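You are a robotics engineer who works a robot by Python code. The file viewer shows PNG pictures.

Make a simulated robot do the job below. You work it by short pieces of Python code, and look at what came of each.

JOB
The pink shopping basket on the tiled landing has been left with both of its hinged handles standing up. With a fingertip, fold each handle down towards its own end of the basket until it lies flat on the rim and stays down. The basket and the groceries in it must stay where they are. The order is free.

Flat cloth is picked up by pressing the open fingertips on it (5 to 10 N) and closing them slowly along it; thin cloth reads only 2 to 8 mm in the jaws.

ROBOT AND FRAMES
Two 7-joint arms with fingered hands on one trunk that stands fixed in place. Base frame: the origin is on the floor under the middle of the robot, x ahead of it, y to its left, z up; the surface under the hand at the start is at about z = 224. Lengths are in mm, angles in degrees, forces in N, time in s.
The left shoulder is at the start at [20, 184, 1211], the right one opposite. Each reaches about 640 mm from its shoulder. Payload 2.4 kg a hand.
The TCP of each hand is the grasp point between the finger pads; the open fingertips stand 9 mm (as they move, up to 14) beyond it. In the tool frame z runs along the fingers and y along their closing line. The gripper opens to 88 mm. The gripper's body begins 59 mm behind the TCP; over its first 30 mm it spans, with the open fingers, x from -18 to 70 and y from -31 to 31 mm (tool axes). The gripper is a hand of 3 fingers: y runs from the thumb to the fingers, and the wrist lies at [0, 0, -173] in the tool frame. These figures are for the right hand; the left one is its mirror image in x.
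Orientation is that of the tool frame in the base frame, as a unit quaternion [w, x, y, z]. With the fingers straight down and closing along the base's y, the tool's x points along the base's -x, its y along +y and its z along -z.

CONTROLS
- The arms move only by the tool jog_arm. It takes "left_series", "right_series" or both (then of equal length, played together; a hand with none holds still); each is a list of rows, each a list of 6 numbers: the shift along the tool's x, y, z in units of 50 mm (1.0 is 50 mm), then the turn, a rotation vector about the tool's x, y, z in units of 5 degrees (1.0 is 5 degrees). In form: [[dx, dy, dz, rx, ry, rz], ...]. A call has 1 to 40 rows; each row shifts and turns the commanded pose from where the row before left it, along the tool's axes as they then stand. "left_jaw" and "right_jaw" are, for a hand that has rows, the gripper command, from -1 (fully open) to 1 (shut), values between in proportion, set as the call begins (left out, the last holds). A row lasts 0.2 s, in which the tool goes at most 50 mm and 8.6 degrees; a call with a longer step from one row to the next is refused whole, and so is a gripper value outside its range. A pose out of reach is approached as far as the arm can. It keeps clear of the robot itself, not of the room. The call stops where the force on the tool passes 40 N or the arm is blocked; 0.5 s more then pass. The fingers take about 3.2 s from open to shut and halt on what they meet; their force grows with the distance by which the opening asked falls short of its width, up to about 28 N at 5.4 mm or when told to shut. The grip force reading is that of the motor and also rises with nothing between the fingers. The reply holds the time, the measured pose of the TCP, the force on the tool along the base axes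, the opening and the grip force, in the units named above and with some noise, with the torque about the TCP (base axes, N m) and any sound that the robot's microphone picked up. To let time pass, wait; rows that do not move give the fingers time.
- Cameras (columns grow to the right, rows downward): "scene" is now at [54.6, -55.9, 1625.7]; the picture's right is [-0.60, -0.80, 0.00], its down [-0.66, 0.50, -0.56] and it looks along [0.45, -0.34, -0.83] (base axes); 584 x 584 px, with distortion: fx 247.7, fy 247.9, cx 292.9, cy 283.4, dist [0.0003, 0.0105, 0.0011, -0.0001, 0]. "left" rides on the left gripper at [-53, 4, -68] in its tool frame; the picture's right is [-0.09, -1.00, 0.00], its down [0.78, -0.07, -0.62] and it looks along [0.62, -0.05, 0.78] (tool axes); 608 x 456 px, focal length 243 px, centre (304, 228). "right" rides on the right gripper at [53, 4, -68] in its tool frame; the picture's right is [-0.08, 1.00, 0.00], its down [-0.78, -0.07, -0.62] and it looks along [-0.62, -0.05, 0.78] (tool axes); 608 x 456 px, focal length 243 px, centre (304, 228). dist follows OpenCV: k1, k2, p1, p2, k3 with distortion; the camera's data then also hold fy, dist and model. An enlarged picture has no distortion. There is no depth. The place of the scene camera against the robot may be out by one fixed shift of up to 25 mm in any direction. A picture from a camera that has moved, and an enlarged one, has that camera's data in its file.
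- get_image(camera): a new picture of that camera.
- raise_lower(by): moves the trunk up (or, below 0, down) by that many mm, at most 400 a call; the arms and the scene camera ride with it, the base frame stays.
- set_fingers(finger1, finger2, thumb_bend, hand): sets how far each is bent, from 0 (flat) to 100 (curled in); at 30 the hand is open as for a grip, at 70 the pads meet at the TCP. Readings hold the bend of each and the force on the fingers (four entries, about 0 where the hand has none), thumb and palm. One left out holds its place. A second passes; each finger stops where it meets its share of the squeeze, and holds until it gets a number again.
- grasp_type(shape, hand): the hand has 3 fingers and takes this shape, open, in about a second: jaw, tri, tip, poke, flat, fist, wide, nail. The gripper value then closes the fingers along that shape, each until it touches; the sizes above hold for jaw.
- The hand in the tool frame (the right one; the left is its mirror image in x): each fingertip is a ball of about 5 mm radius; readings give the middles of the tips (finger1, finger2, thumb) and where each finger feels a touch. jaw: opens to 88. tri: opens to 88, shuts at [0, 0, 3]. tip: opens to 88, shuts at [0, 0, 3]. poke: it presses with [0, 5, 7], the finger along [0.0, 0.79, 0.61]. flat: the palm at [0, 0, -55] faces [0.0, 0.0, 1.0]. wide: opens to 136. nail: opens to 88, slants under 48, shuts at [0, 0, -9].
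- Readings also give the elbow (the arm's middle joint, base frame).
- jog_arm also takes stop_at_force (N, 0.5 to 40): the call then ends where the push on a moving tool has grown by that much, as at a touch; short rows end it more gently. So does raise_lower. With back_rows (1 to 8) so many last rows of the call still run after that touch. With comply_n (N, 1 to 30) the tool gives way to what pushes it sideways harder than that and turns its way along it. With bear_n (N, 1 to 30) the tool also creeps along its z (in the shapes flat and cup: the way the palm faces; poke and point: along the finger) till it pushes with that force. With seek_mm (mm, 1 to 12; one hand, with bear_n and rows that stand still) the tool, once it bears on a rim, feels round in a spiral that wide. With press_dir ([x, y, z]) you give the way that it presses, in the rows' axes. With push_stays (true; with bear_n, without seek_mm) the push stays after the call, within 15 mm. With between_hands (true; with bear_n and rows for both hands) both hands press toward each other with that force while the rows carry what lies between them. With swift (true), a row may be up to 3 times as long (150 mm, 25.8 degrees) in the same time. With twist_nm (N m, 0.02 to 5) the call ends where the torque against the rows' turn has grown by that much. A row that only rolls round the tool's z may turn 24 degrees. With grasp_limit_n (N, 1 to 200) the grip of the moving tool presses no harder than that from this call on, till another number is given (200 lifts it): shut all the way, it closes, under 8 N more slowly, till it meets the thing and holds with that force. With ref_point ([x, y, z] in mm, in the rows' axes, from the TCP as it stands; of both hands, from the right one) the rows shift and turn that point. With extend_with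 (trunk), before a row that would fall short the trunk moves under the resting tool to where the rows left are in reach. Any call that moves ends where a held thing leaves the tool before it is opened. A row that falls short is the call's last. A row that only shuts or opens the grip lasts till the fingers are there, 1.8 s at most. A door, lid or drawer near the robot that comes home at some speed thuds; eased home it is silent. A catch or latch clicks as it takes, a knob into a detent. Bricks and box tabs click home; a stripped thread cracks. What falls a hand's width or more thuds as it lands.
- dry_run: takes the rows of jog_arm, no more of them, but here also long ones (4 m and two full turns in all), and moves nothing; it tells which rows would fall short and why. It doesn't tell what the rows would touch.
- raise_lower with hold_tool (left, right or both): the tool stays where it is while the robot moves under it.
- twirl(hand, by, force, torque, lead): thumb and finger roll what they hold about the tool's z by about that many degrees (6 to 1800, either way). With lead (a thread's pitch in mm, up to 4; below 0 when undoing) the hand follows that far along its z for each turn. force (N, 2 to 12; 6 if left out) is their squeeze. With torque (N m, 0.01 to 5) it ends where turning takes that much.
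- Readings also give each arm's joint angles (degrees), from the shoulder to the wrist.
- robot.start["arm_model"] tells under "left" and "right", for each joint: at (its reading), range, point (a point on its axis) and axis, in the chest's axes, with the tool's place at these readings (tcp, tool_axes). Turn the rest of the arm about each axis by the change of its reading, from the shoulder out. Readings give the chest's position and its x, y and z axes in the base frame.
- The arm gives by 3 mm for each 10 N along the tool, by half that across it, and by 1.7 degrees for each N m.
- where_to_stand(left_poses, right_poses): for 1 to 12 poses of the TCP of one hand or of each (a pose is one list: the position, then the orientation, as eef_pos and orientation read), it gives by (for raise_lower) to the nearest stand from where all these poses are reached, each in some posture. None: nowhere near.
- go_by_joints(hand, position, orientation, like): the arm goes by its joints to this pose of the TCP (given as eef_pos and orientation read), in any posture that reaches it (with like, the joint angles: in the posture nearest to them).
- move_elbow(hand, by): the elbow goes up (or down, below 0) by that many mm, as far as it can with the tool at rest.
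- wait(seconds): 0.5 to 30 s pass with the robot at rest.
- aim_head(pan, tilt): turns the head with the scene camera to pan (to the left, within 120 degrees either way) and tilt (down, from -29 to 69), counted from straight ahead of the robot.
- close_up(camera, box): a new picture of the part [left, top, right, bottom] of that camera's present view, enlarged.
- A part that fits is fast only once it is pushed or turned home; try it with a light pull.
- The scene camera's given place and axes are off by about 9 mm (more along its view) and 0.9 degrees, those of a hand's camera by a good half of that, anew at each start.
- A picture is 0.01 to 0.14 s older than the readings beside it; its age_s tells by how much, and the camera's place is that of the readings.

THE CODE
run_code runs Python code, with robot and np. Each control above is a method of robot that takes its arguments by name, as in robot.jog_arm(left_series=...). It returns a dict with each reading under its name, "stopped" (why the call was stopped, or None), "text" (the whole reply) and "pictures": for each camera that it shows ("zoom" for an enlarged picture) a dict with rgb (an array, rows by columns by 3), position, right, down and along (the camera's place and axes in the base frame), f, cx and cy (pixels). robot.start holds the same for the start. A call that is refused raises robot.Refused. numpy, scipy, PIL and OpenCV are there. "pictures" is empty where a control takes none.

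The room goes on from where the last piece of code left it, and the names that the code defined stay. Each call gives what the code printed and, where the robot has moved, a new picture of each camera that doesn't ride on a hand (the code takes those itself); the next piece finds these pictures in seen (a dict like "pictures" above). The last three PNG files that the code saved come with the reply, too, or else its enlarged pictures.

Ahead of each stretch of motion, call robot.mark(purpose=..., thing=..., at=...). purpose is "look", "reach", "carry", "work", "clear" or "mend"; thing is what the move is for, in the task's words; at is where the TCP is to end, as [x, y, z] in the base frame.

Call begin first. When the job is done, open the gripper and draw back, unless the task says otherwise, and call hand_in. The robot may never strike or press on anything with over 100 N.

Request:
begin()

```text
The code runs in /workdir/runs/start0.
time: 0.0
left_eef_pos: [325.8, -2.9, 1019.0]
left_orientation: [-0.001, 0.0, 1.0, -0.001]
left_contact_force: [0.0, 0.2, -0.1]
left_torque: [0.02, 0.03, 0.02]
left_gripper_width: 88.0
left_gripper_force: 0.1
left_shape: jaw
left_bend: [30.0, 30.0, 30.0]
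left_finger forces: [0.0, 0.0, 0.0, 0.0, 0.1, 0.1]
left_fingertips: [[-8.0, 48.9, 2.4], [7.9, 49.2, 2.6], [-0.4, -50.0, 3.5]]
left_joint angles: [106.6, 7.8, 64.9, 91.5, 107.2, 67.8, -13.3]
left_elbow: [253.9, 189.7, 1268.8]
right_eef_pos: [109.8, -452.4, 973.1]
right_orientation: [0.001, -0.001, 1.0, -0.001]
right_contact_force: [0.6, 0.5, -0.7]
right_torque: [-0.02, 0.01, 0.03]
right_gripper_width: 88.0
right_gripper_force: 0.0
right_shape: jaw
right_bend: [30.0, 30.0, 30.0]
right_finger forces: [0.0, 0.1, 0.1, 0.0, 0.0, 0.1]
right_fingertips: [[8.0, 49.2, 3.9], [-8.1, 48.6, 4.2], [-0.4, -50.6, 2.7]]
right_joint angles: [120.0, 28.3, -64.9, 115.9, -101.6, 44.4, -43.3]
right_elbow: [197.7, -319.5, 1302.0]
trunk travel left (down, up): [-424.0, 406.0]
chest position: [0.7, 0.5, 1212.3]
chest axes: [[1.0, 0.0, -0.0003], [0.0, 1.0, 0.0001], [0.0003, -0.0001, 1.0]]
head pan, tilt: [-36.9, 55.6]
at 0 s; pictures: scene
```

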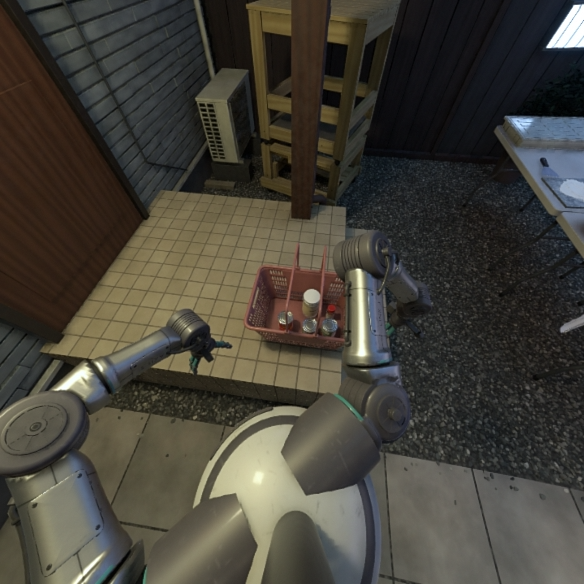

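```python
import json
from PIL import Image
s=robot.start
print(s.keys())
print(s['arm_model'])
p=s['pictures']['scene']
print({k:v for k,v in p.items() if k!='rgb'})
z=robot.close_up(camera='scene',box=[230,230,370,370])
zp=z['pictures']['zoom']
print({k:v for k,v in zp.items() if k!='rgb'}, zp['rgb'].shape)
Image.fromarray(zp['rgb']).save('z0.png')
L=robot.get_image(camera='left')['pictures']['left']
R=robot.get_image(camera='right')['pictures']['right']
Image.fromarray(L['rgb']).save('L0.png');Image.fromarray(R['rgb']).save('R0.png')
for q in (L,R): print({k:v for k,v in q.items() if k!='rgb'})
```

```text
dict_keys(['stopped', 'text', 'time', 'left_eef_pos', 'left_orientation', 'left_contact_force', 'left_torque', 'left_gripper_width', 'left_gripper_force', 'left_shape', 'left_bend', 'left_finger forces', 'left_fingertips', 'left_joint angles', 'left_elbow', 'right_eef_pos', 'right_orientation', 'right_contact_force', 'right_torque', 'right_gripper_width', 'right_gripper_force', 'right_shape', 'right_bend', 'right_finger forces', 'right_fingertips', 'right_joint angles', 'right_elbow', 'trunk travel left (down, up)', 'chest position', 'chest axes', 'head pan, tilt', 'pictures', 'arm_model'])
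{'left': {'at': [106.63, 7.81, 64.93, 91.55, 107.17, 67.77, -13.32], 'range': [[-66.0, 170.0], [-23.0, 147.0], [-147.0, 147.0], [2.0, 144.0], [-164.0, 164.0], [-115.0, 115.0], [-172.0, 172.0]], 'point': [[19.7, 123.3, 0.2], [19.7, 184.5, 0.2], [87.8, 194.2, 20.6], [253.0, 193.5, 58.4], [293.1, 132.8, 38.8], [325.2, -2.5, -17.9], [325.2, -2.5, -72.9]], 'axis': [[0.0, -1.0, 0.0001], [-0.2865, 0.0001, 0.9581], [-0.9492, -0.1359, -0.2838], [0.2043, 0.4197, -0.8844], [-0.2136, 0.9008, 0.3781], [0.9731, 0.2305, 0.0005], [-0.0005, 0.0001, 1.0]], 'slides': [False, False, False, False, False, False, False], 'tcp': [325.3, -2.5, -191.0], 'tool_axes': [[-1.0, -0.0002, -0.0005], [-0.0002, 1.0, -0.0001], [0.0005, -0.0001, -1.0]]}, 'right': {'at': [119.97, 28.27, -64.95, 115.92, -101.56, 44.36, -43.27], 'range': [[-66.0, 170.0], [-23.0, 147.0], [-147.0, 147.0], [2.0, 144.0], [-164.0, 164.0], [-115.0, 115.0], [-172.0, 172.0]], 'point': [[19.7, -123.0, 0.3], [19.7, -184.2, 0.3], [74.4, -218.1, 31.8], [198.0, -318.3, 90.3], [180.4, -374.7, 43.5], [108.7, -451.4, -63.8], [108.8, -451.5, -118.8]], 'axis': [[0.0, -1.0, 0.0001], [0.4998, -0.0001, -0.8662], [0.7629, -0.4736, 0.4402], [0.6265, 0.3729, -0.6845], [-0.4773, -0.5107, -0.7151], [0.7292, -0.6843, 0.0019], [0.0014, -0.0012, -1.0]], 'slides': [False, False, False, False, False, False, False], 'tcp': [109.0, -451.6, -236.9], 'tool_axes': [[-1.0, -0.0016, -0.0014], [-0.0016, 1.0, -0.0012], [0.0014, -0.0012, -1.0]]}}
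{'position': array([  54.6,  -55.9, 1625.7]), 'right': array([-0.6007, -0.7994,  0.    ]), 'down': array([-0.6599,  0.4959, -0.5645]), 'along': array([ 0.4512, -0.3391, -0.8255]), 'f': 247.7, 'cx': 292.9, 'cy': 283.4, 'fy': 247.9, 'dist': array([ 0.0003,  0.0105,  0.0011, -0.0001,  0.    ]), 'model': 'radial', 'age_s': 0.024}
{'position': array([  54.6,  -55.9, 1625.7]), 'right': array([-0.6007, -0.7994,  0.    ]), 'down': array([-0.6599,  0.4959, -0.5645]), 'along': array([ 0.4512, -0.3391, -0.8255]), 'f': 1033.2, 'cx': 262.1, 'cy': 223.1, 'age_s': 0.024} (584, 584, 3)
{'position': array([ 378.9,    1.7, 1089.3]), 'right': array([ 0.0857, -0.9963,  0.0013]), 'down': array([-0.7812, -0.0664,  0.6207]), 'along': array([-0.6184, -0.0542, -0.784 ]), 'f': 242.8, 'cx': 304.0, 'cy': 228.0, 'age_s': 0.042}
{'position': array([  56. , -448.1, 1039.7]), 'right': array([ 0.0835,  0.9965, -0.0017]), 'down': array([ 0.7791, -0.0643,  0.6237]), 'along': array([ 0.6214, -0.0533, -0.7818]), 'f': 242.8, 'cx': 304.0, 'cy': 228.0, 'age_s': 0.032}
at 0 s; pictures: z0.png, L0.png, R0.png
```

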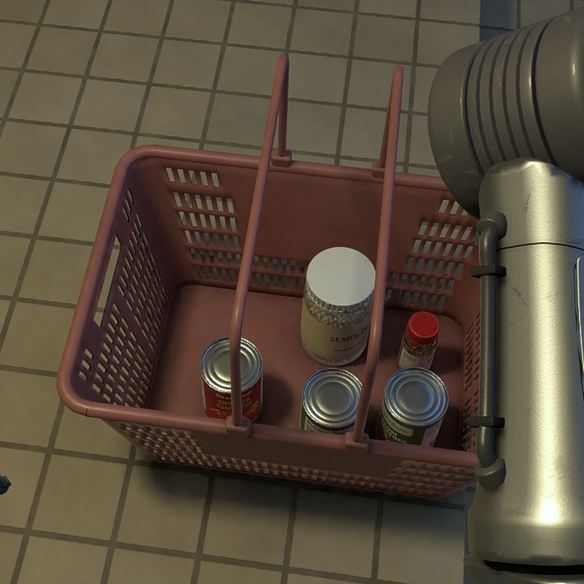

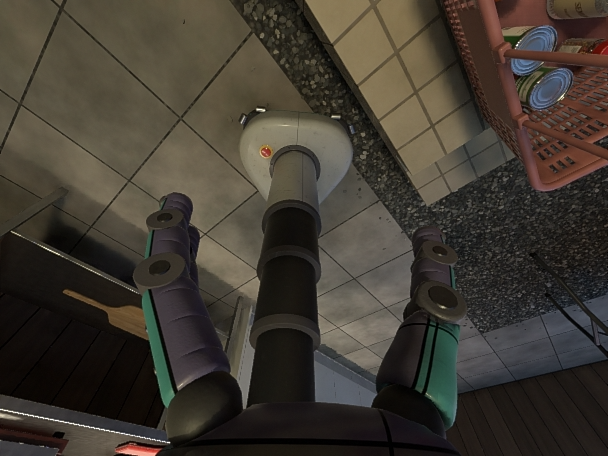

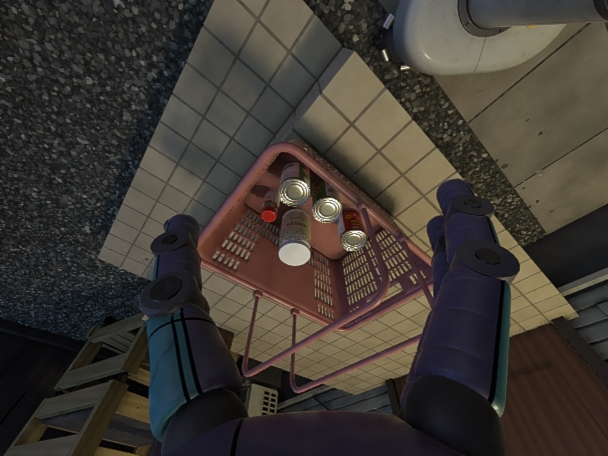

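```python
zR=robot.close_up(camera='right',box=[180,130,460,410])['pictures']['zoom']
zL=robot.close_up(camera='left',box=[408,0,608,200])['pictures']['zoom']
zS=robot.close_up(camera='scene',box=[240,235,360,355])['pictures']['zoom']
for n,q in (('zR',zR),('zL',zL),('zS',zS)):
    print(n,{k:v for k,v in q.items() if k!='rgb'},q['rgb'].shape)
    im=(255*(q['rgb']/255.)**0.65).astype(np.uint8)
    Image.fromarray(im).resize((im.shape[1]*2,im.shape[0]*2),Image.LANCZOS).save(n+'.png')
```

```text
zR {'position': array([  56. , -448.1, 1039.7]), 'right': array([ 0.0835,  0.9965, -0.0017]), 'down': array([ 0.7791, -0.0643,  0.6237]), 'along': array([ 0.6214, -0.0533, -0.7818]), 'f': 395.4, 'cx': 277.9, 'cy': 159.6, 'age_s': 0.032} (456, 608, 3)
zL {'position': array([ 378.9,    1.7, 1089.3]), 'right': array([ 0.0857, -0.9963,  0.0013]), 'down': array([-0.7812, -0.0664,  0.6207]), 'along': array([-0.6184, -0.0542, -0.784 ]), 'f': 553.5, 'cx': -85.1, 'cy': 519.8, 'age_s': 0.042} (456, 608, 3)
zS {'position': array([  54.6,  -55.9, 1625.7]), 'right': array([-0.6007, -0.7994,  0.    ]), 'down': array([-0.6599,  0.4959, -0.5645]), 'along': array([ 0.4512, -0.3391, -0.8255]), 'f': 1205.7, 'cx': 257.3, 'cy': 235.8, 'age_s': 0.024} (584, 584, 3)
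at 0 s; pictures: zR.png, zL.png, zS.png
```

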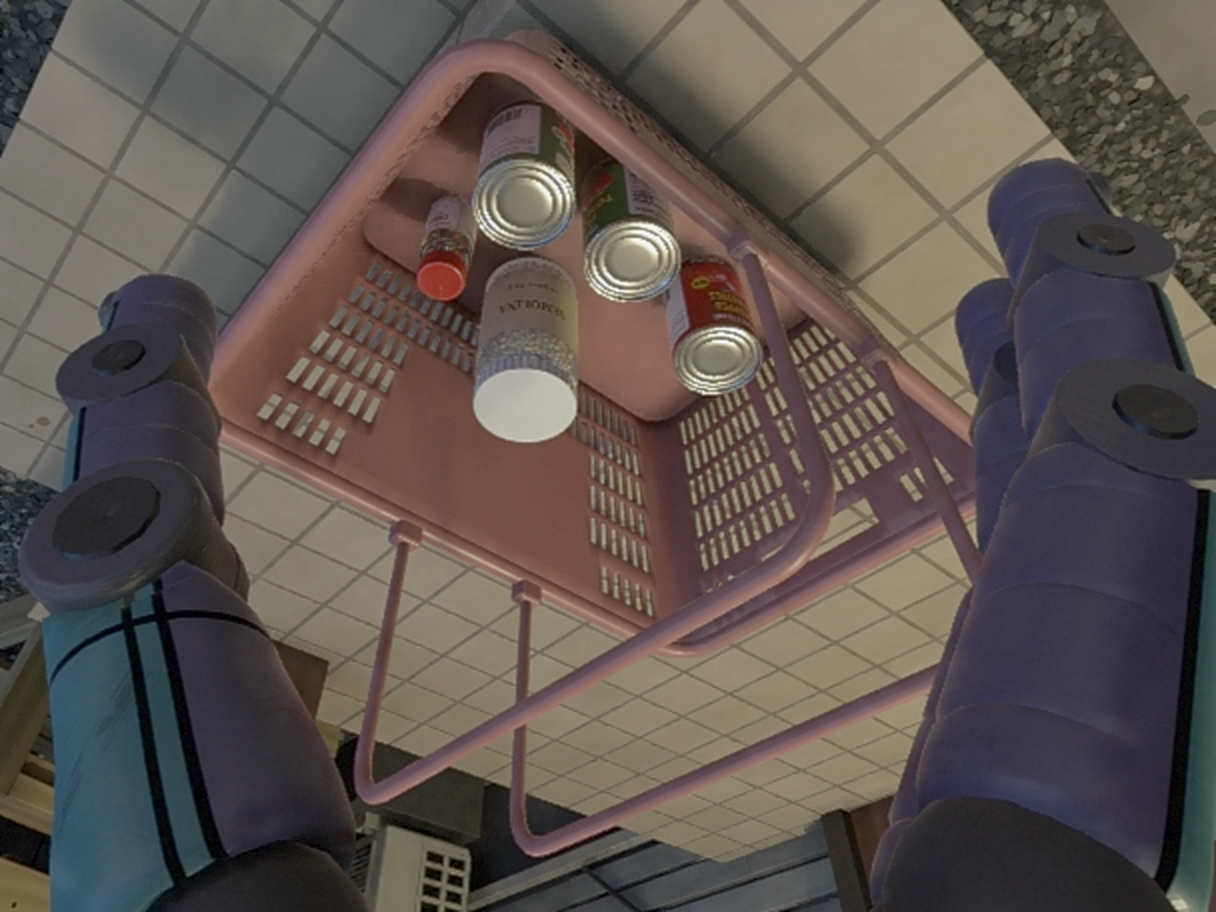

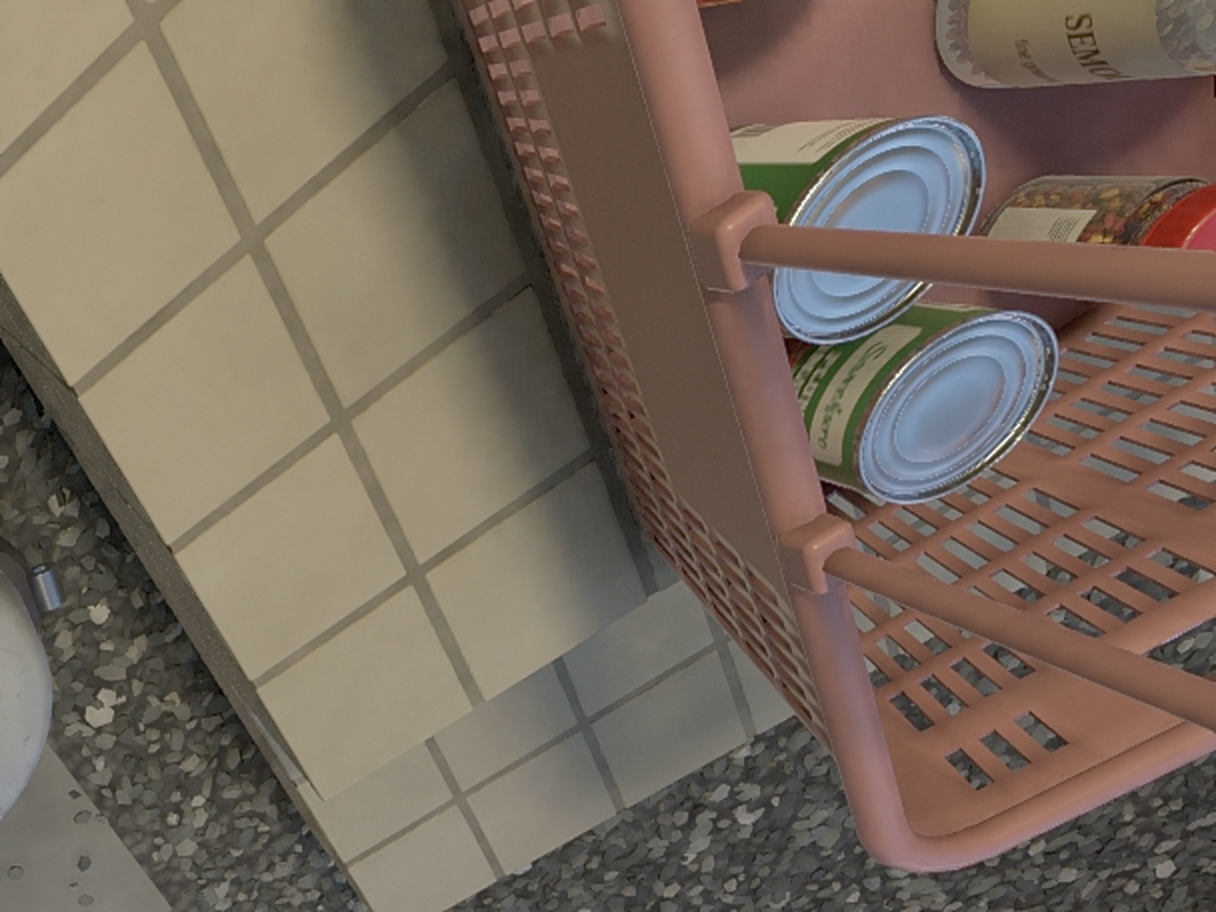

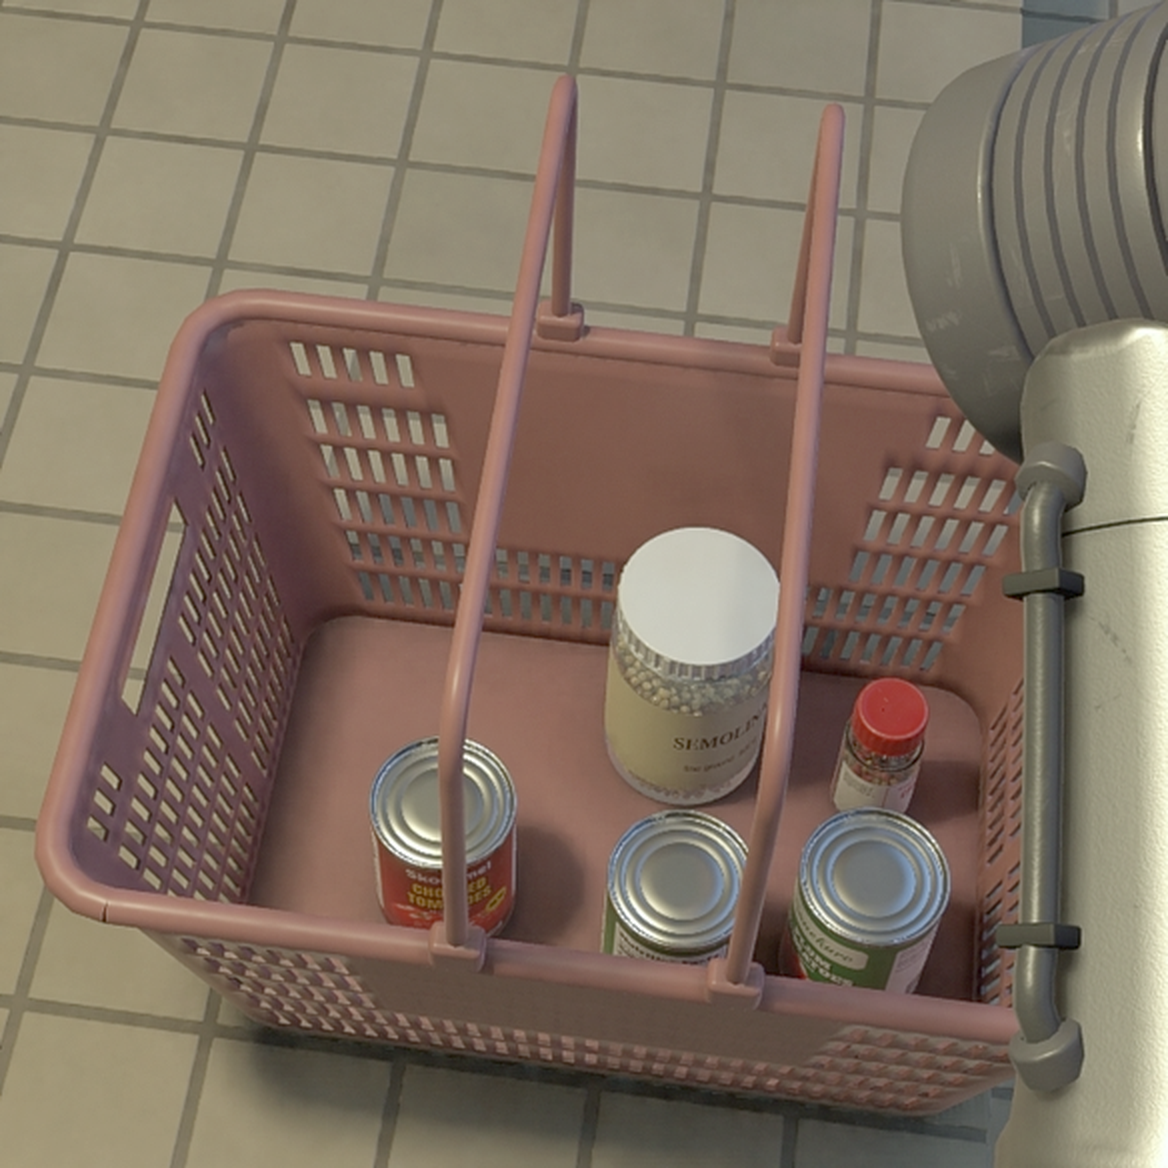

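```python
def ray(c,u,v,s=1):
    u=(u+0.5)/s-0.5; v=(v+0.5)/s-0.5
    d=np.array(c['along'])+(u-c['cx'])/c['f']*np.array(c['right'])+(v-c['cy'])/c.get('fy',c['f'])*np.array(c['down'])
    return np.array(c['position'],float),d/np.linalg.norm(d)
def tri(rs):
    A=np.zeros((3,3));b=np.zeros(3)
    for o,d in rs:
        M=np.eye(3)-np.outer(d,d);A+=M;b+=M@o
    x=np.linalg.solve(A,b)
    return x,[round(float(np.linalg.norm(np.cross(x-o,d))),1) for o,d in rs]
def proj(c,P):
    d=np.array(P)-c['position'];z=d@c['along']
    return np.array([c['cx']+c['f']*(d@c['right'])/z,c['cy']+c.get('fy',c['f'])*(d@c['down'])/z])
pts={'An':[(zS,457,941),(zR,880,364),(zL,748,244)],
'Bn':[(zS,737,980),(zR,748,257),(zL,830,562)],
'Af':[(zS,561,313),(zR,526,599)],
'Bf':[(zS,795,341),(zR,404,541)],
'Atop_f':[(zS,566,86),(zR,530,846)],
'Btop_f':[(zS,833,113),(zR,369,792)],
'semolina':[(zS,699,596),(zR,525,405)],
'redcap':[(zS,892,708),(zR,441,279)],
'can1':[(zS,874,878),(zR,523,203),(zL,958,406)],
'can2':[(zS,681,881),(zR,631,260),(zL,878,230)],
'can3':[(zS,443,803),(zR,717,360)],
}
T={}
for k,v in pts.items():
    x,e=tri([ray(c,u,w,2) for c,u,w in v]);T[k]=x;print(k,x.round(1),e)
    if len(v)==3: print('    hands only',tri([ray(c,u,w,2) for c,u,w in v[1:]]))
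```

```text
An [ 389.4 -278.9  682.2] [5.6, 1.7, 7.0]
    hands only (array([ 386.7183498 , -278.15851162,  681.23675778]), [4.2, 4.2])
Bn [ 305.6 -362.5  681.1] [5.9, 2.3, 7.1]
    hands only (array([ 302.43962333, -362.39053184,  680.19108582]), [4.3, 4.3])
Af [ 637.8 -522.7  674.3] [0.3, 0.3]
Bf [ 556.3 -607.7  670.7] [0.4, 0.4]
Atop_f [ 624.6 -512.3  856.1] [0.5, 0.5]
Btop_f [ 545.8 -597.9  851.6] [0.7, 0.7]
semolina [ 508.3 -513.1  580.4] [1.1, 1.1]
redcap [ 420.  -574.3  522.1] [2.3, 2.3]
can1 [ 343.2 -495.5  543.3] [6.0, 1.9, 4.9]
    hands only (array([ 340.12603908, -495.63261558,  542.55329155]), [2.1, 2.1])
can2 [ 398.8 -419.4  543.2] [5.7, 1.6, 5.0]
    hands only (array([ 395.70796832, -419.49627473,  542.69326941]), [2.3, 2.3])
can3 [ 508.4 -351.8  540.6] [1.4, 1.4]
at 0 s; pictures: none, as the robot has not moved
```

```python
def save(q,n,s=2,g=0.65):
    im=(255*(q['rgb']/255.)**g).astype(np.uint8)
    Image.fromarray(im).resize((int(im.shape[1]*s),int(im.shape[0]*s)),Image.LANCZOS).save(n+'.png')
a=robot.close_up(camera='scene',box=[155,295,245,385])['pictures']['zoom'];save(a,'a',1.5,0.55)
b=robot.close_up(camera='scene',box=[320,220,450,350])['pictures']['zoom'];save(b,'b',1.5,0.55)
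c=robot.get_image(camera='scene')['pictures']['scene'];save(c,'c',2)
S0=c
```

```text
at 0 s; pictures: a.png, b.png, c.png
```

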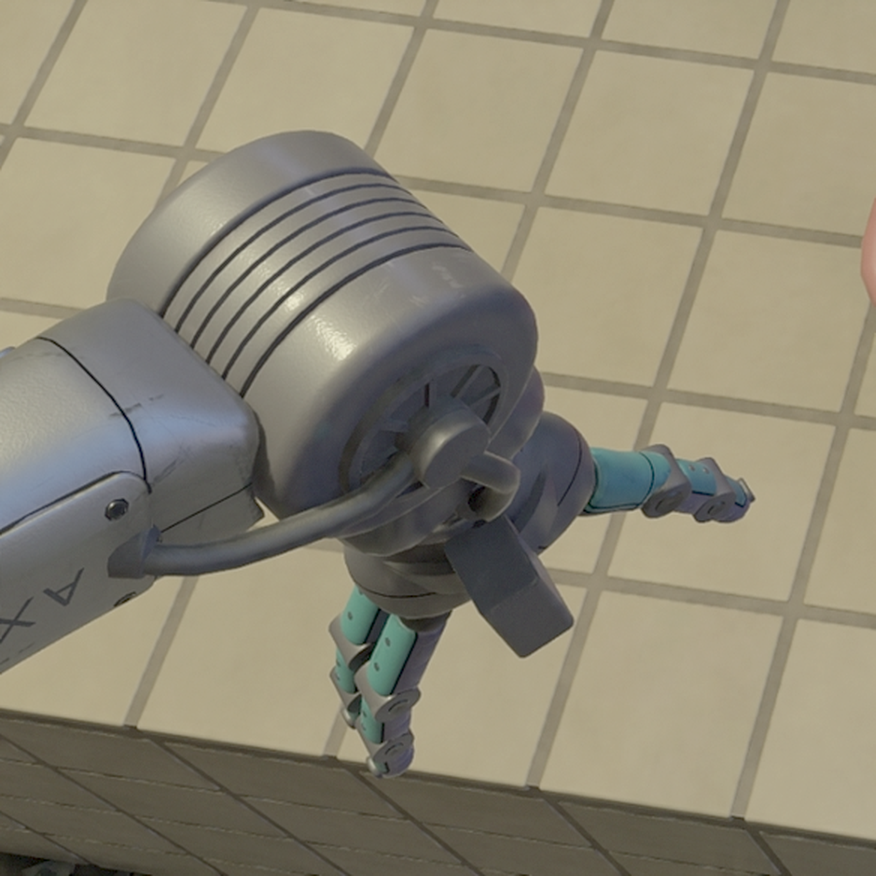

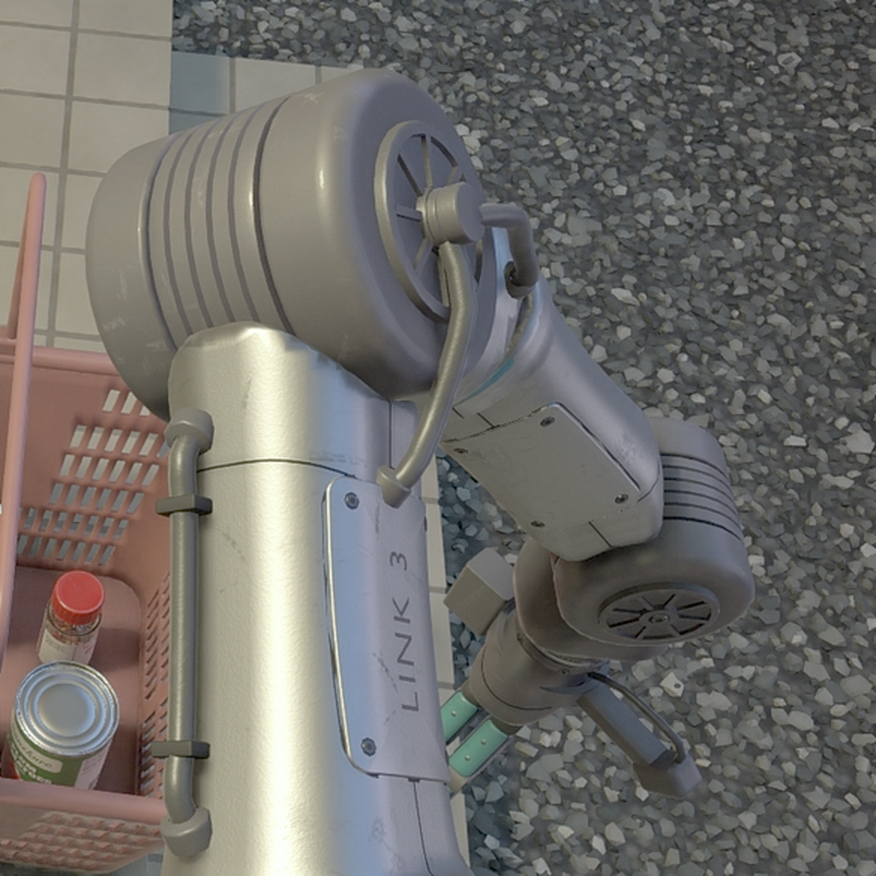

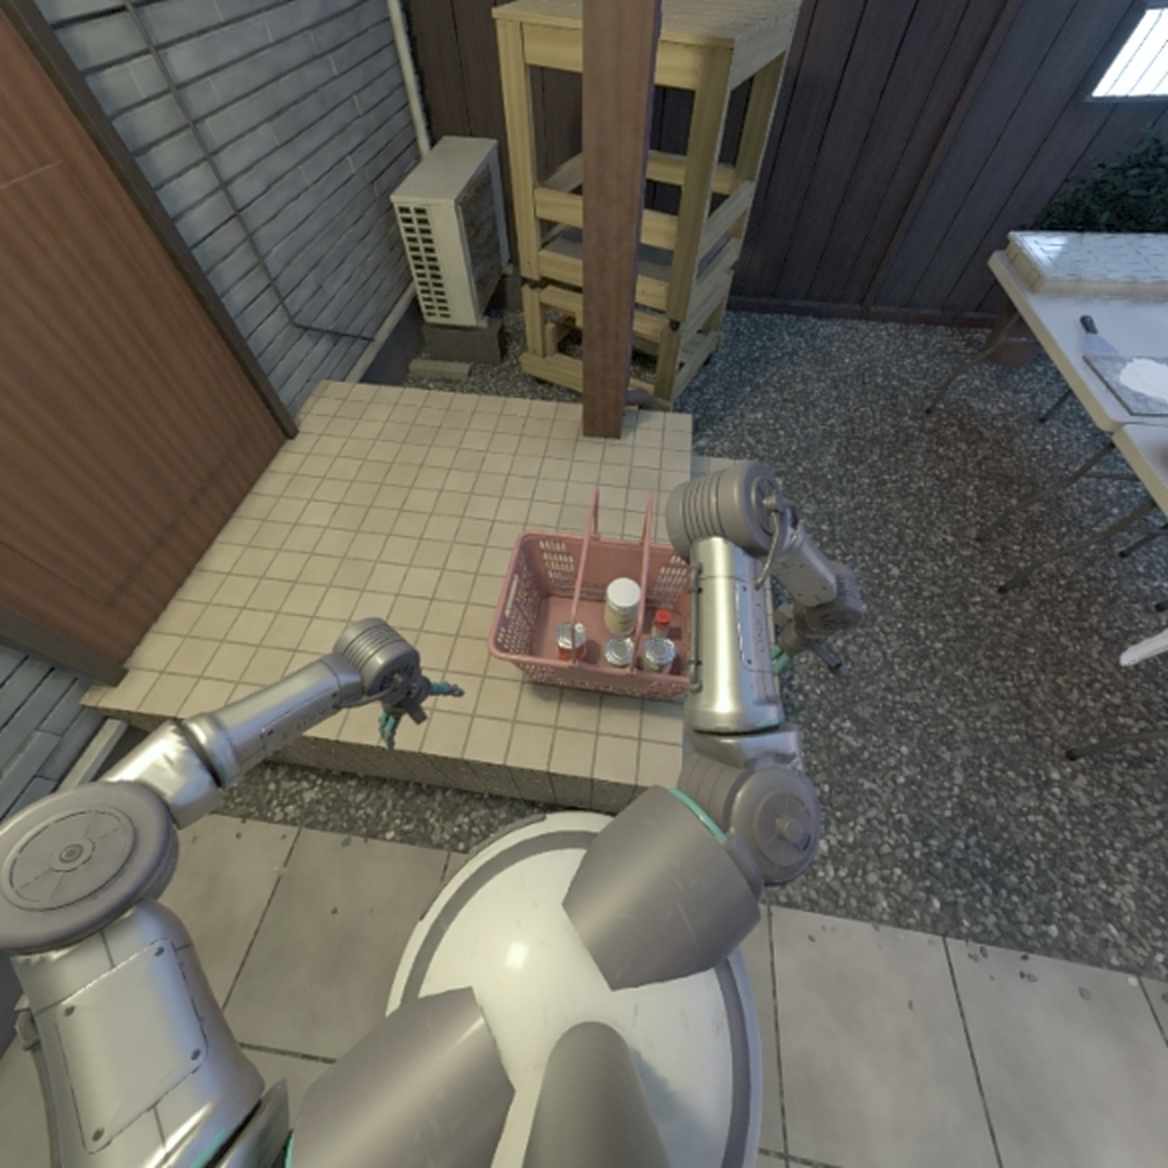

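```python
from scipy.optimize import least_squares
from scipy.spatial.transform import Rotation as Rot
import cv2
def camc(c,dp):
    Rm=Rot.from_rotvec(np.radians(dp[3:6])).as_matrix()
    d=dict(c);d['position']=np.array(c['position'])+dp[:3]
    for k in('right','down','along'): d[k]=Rm@np.array(c[k])
    return d
names=['cx','cy','yaw','hw','ho','zr','hl','rl','rc','hc','zb','tA','tB','hwt']
x0=np.array([472,-443,45,174,59,662,195,245,35,30,13,0,0,174.])
def frame(m):
    a=np.radians(m[2]);return np.array([m[0],m[1],0]),np.array([np.cos(a),np.sin(a),0]),np.array([np.sin(a),-np.cos(a),0]),np.array([0,0,1.])
def W(m,u,v,z):
    o,U,V,Z=frame(m);return o+np.multiply.outer(u,U)+np.multiply.outer(v,V)+np.multiply.outer(z,Z)
def rim(m):
    P=[];rl,hw,rc=m[7],m[3],m[8]
    for su,sv,a0 in((1,1,0),(-1,1,90),(-1,-1,180),(1,-1,270)):
        for a in np.radians(np.linspace(a0,a0+90,10)): P.append([su*(rl-rc)+rc*np.cos(a),sv*(hw-rc)+rc*np.sin(a),m[5]])
    P.append(P[0]);P=np.array(P);return W(m,P[:,0],P[:,1],P[:,2])
def handle(m,s,th):
    hw,hl,hc,hwt=m[3],m[6],m[9],m[13];P=[[-hw,0]]
    for a in np.radians(np.linspace(180,90,10)):P.append([-hwt+hc+hc*np.cos(a),hl-hc+hc*np.sin(a)])
    for a in np.radians(np.linspace(90,0,10)):P.append([hwt-hc+hc*np.cos(a),hl-hc+hc*np.sin(a)])
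    P.append([hw,0]);P=np.array(P);t=np.radians(th)
    return W(m,s*(m[4]+P[:,1]*np.sin(t)),P[:,0],m[5]+P[:,1]*np.cos(t))
def pj(c,P,s=2):
    d=np.atleast_2d(P)-c['position'];z=d@c['along']
    q=np.stack([c['cx']+c['f']*(d@c['right'])/z,c['cy']+c.get('fy',c['f'])*(d@c['down'])/z],1)
    return (q+0.5)*s-0.5
def dpoly(Q,p):
    a=Q[:-1];b=Q[1:];ab=b-a;t=np.clip(((p-a)*ab).sum(1)/((ab*ab).sum(1)+1e-9),0,1)
    e=p-(a+t[:,None]*ab);d=np.linalg.norm(e,axis=1);i=d.argmin()
    return d[i]*np.sign(ab[i,0]*e[i,1]-ab[i,1]*e[i,0])
cams=[zS,zR,zL]
cur={ (0,'rim'):[(400,317),(680,351),(900,376),(250,305),(200,322),(178,360),(125,560),(80,720),(50,835),(62,882),(105,906),(300,930),(600,964),(900,1010)],
(1,'rim'):[(490,54),(440,74),(400,120),(320,228),(240,335),(560,92),(650,167),(810,302),(930,400),(260,452),(340,497),(470,565),(600,622),(685,648),(780,610),(900,545)],
(2,'rim'):[(660,20),(700,160),(750,350),(785,480),(835,660),(870,790),(895,845),(940,853),(1050,810),(1150,762)],
(0,'A'):[(563,250),(565,170),(545,180),(515,360),(485,540),(460,670),(451,750),(454,870)],
(0,'B'):[(803,280),(826,200),(812,400),(793,600),(778,750),(755,880)],
(1,'A'):[(524,650),(519,760),(519,820),(535,847),(600,824),(750,755),(900,695),(920,450),(965,548)],
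(1,'B'):[(392,610),(374,700),(364,770),(375,794),(450,756),(600,670),(740,590),(795,555),(822,500),(808,430),(775,335)],
(2,'A'):[(850,252),(1000,265),(1200,280)],
(2,'B'):[(900,588),(1050,643),(1200,698)]}
hin={'An':(1,-1),'Bn':(-1,-1),'Af':(1,1),'Bf':(-1,1)}
free=['semolina','redcap','can1','can2','can3']
def ci(c): return [i for i,q in enumerate(cams) if q is c][0]
def res(x):
    m=x[:14];cs=[camc(c,x[14+6*i:20+6*i]) for i,c in enumerate(cams)];r=[]
    G={'rim':rim(m),'A':handle(m,1,m[11]),'B':handle(m,-1,m[12])}
    for (i,k),ps in cur.items():
        Q=pj(cs[i],G[k]);r+=[dpoly(Q,np.array(p,float))/2 for p in ps]
    for k,(su,sv) in hin.items():
        for c,u,v in pts[k]: r+=list((pj(cs[ci(c)],W(m,su*m[4],sv*m[3],m[5]+m[10]))[0]-[u,v])/3)
    zz=[]
    for k in free:
        X,_=tri([ray(cs[ci(c)],u,v,2) for c,u,v in pts[k]]);zz.append(X[2])
        for c,u,v in pts[k]: r+=list((pj(cs[ci(c)],X)[0]-[u,v])/2.5)
    for i,(sp,sr) in enumerate(((12,0.6),(3,0.35),(3,0.35))):
        d=x[14+6*i:20+6*i];r+=list(d[:3]/sp)+list(d[3:]/sr)
    return np.array(r)
sol=least_squares(res,np.r_[x0,np.zeros(18)],loss='soft_l1')
M=sol.x[:14];cov=np.linalg.inv(sol.jac.T@sol.jac)
for n,v,sd in zip(names,M,np.sqrt(np.diag(cov))):print(n,round(v,1),round(sd,1))
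print(sol.x[14:].reshape(3,6).round(2),np.sqrt((sol.fun**2).mean()))
DC=sol.x[14:].reshape(3,6)
def overlay(c,curves,n,s=2,g=0.65):
    im=(255*(c['rgb']/255.)**g).astype(np.uint8);im=cv2.resize(im,None,fx=s,fy=s,interpolation=cv2.INTER_CUBIC)
    for P in curves:
        P=np.concatenate([np.linspace(P[i],P[i+1],8) for i in range(len(P)-1)])
        ok=(P-c['position'])@c['along']>15;Q=pj(c,P,s)
        for i in range(len(P)-1):
            if ok[i] and ok[i+1]: cv2.line(im,tuple(int(t) for t in Q[i].round()),tuple(int(t) for t in Q[i+1].round()),(0,255,0),1,cv2.LINE_AA)
    Image.fromarray(im).save(n+'.png')
for i,c in enumerate(cams): overlay(camc(c,DC[i]),[rim(M),handle(M,1,M[11]),handle(M,-1,M[12])],'o%d'%i,1.6)
```

```text
cx 463.3 4.2
cy -441.0 3.9
yaw 45.0 0.3
hw 168.5 1.8
ho 58.8 0.7
zr 664.5 5.5
hl 195.0 2.5
rl 244.3 2.4
rc 36.6 1.7
hc 29.9 2.7
zb 14.2 1.0
tA 0.2 0.3
tB -0.2 0.3
hwt 168.3 2.1
[[-13.28  14.5   -4.52  -0.69  -0.18  -0.14]
 [ -1.45   1.26  -1.36  -0.3    0.21   0.31]
 [  2.38  -2.13   1.74  -0.02   0.18   0.1 ]] 0.9006408986736686
at 0 s; pictures: o0.png, o1.png, o2.png
```

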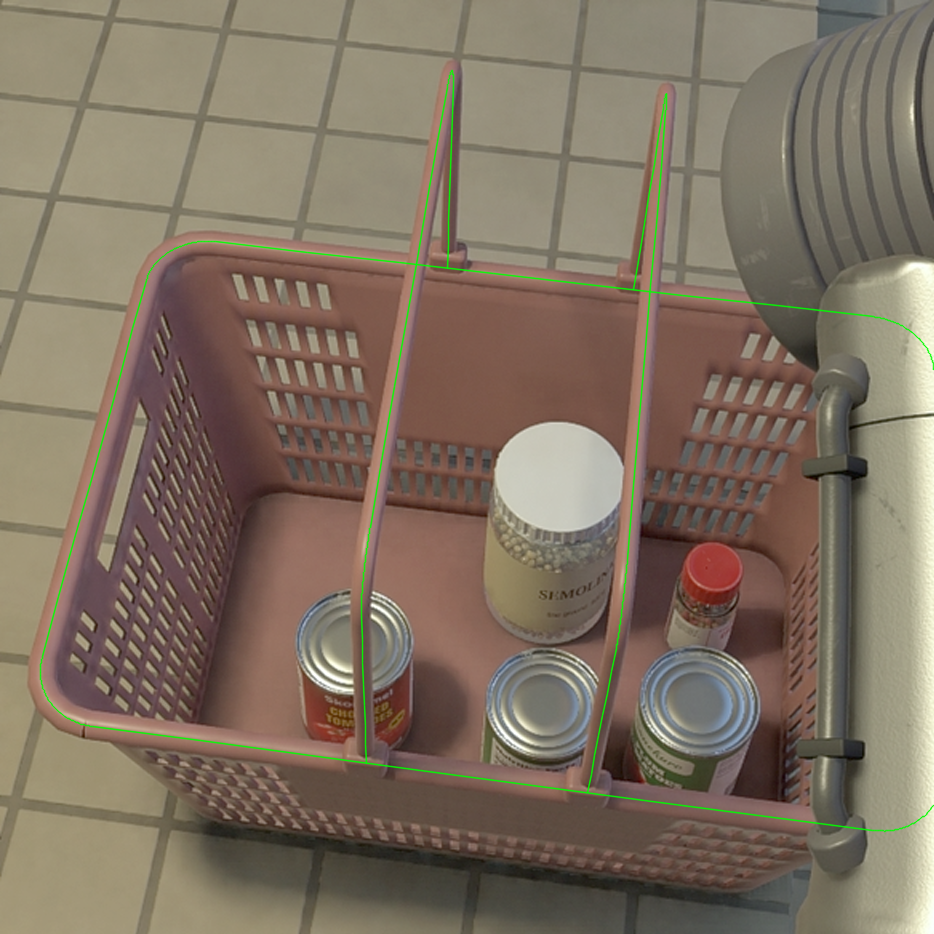

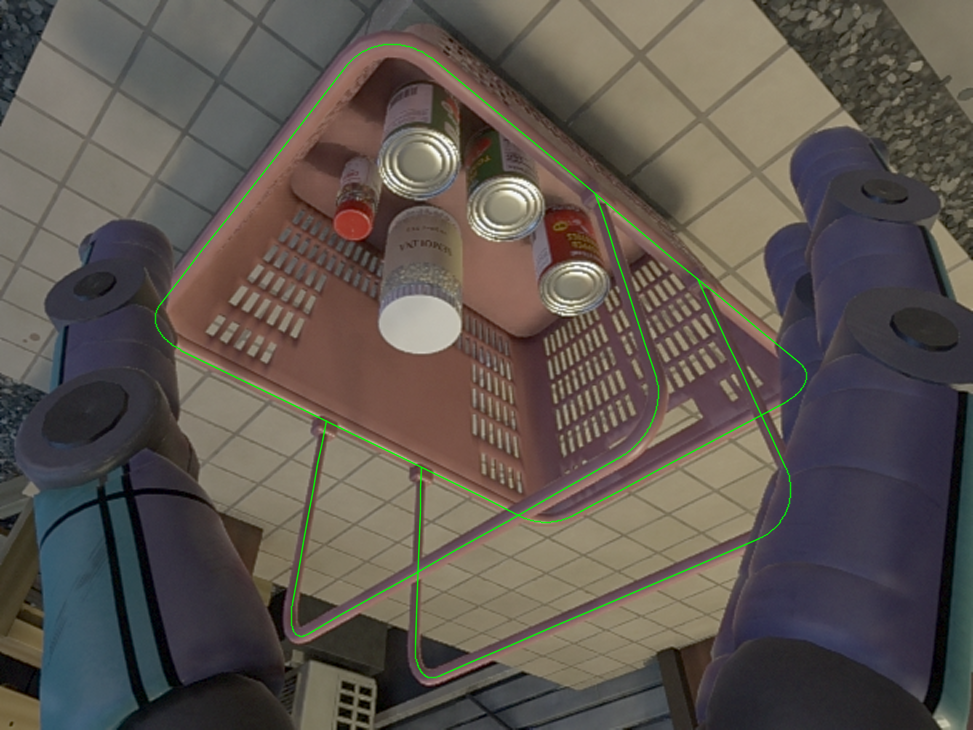

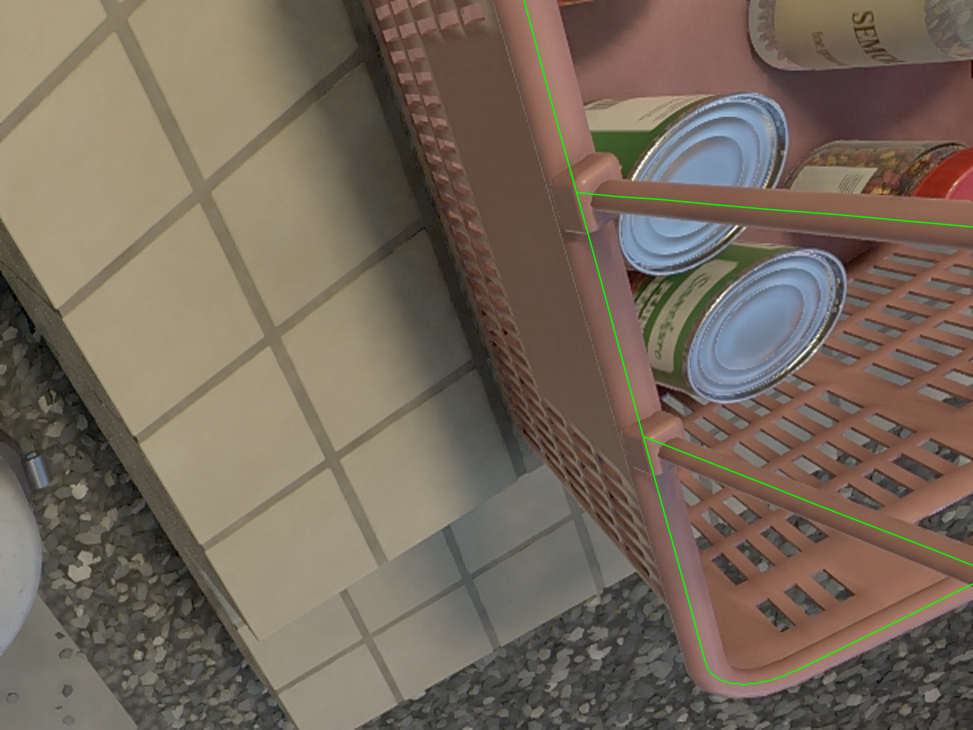

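```python
robot.mark(purpose='reach',thing='basket handle',at=[float(t) for t in W(M,10.,-165.,815.)])
r=robot.grasp_type(shape='poke',hand='right');print(r['text'])
R1=robot.get_image(camera='right')['pictures']['right'];save(R1,'R1',2,0.55)
b=robot.close_up(camera='scene',box=[360,280,440,360])['pictures']['zoom'];save(b,'b',1.5,0.55)
```

```text
time: 1.6
left_eef_pos: [325.8, -2.9, 1019.0]
left_orientation: [-0.001, 0.0, 1.0, -0.001]
left_contact_force: [-0.5, -0.4, -0.8]
left_torque: [-0.04, -0.01, 0.02]
left_gripper_width: 88.0
left_gripper_force: 0.1
left_shape: jaw
left_bend: [30.0, 30.0, 30.0]
left_finger forces: [0.1, 0.0, 0.0, 0.0, 0.1, 0.0]
left_fingertips: [[-8.0, 48.9, 2.4], [7.9, 49.2, 2.6], [-0.4, -50.0, 3.5]]
left_joint angles: [106.6, 7.8, 64.9, 91.5, 107.2, 67.8, -13.3]
left_elbow: [253.9, 189.7, 1268.8]
right_eef_pos: [109.8, -452.4, 973.1]
right_orientation: [0.001, -0.001, 1.0, -0.001]
right_contact_force: [0.4, 1.2, 0.0]
right_torque: [-0.02, -0.01, 0.0]
right_gripper_width: 0.0
right_gripper_force: 0.0
right_shape: poke
right_bend: [78.0, 78.0, 100.0]
right_finger forces: [0.1, 0.1, 0.0, 0.1, 0.0, 0.0]
right_fingertips: [[8.0, 6.6, -17.8], [-7.8, 7.0, -18.1], [0.7, 8.3, -0.1]]
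right_joint angles: [120.0, 28.3, -64.9, 115.9, -101.6, 44.4, -43.3]
right_elbow: [197.7, -319.5, 1302.0]
trunk travel left (down, up): [-424.0, 406.0]
chest position: [0.7, 0.5, 1212.3]
chest axes: [[1.0, 0.0, -0.0003], [0.0, 1.0, 0.0001], [0.0003, -0.0001, 1.0]]
head pan, tilt: [-36.9, 55.6]
at 2 s; pictures: scene, R1.png, b.png
```

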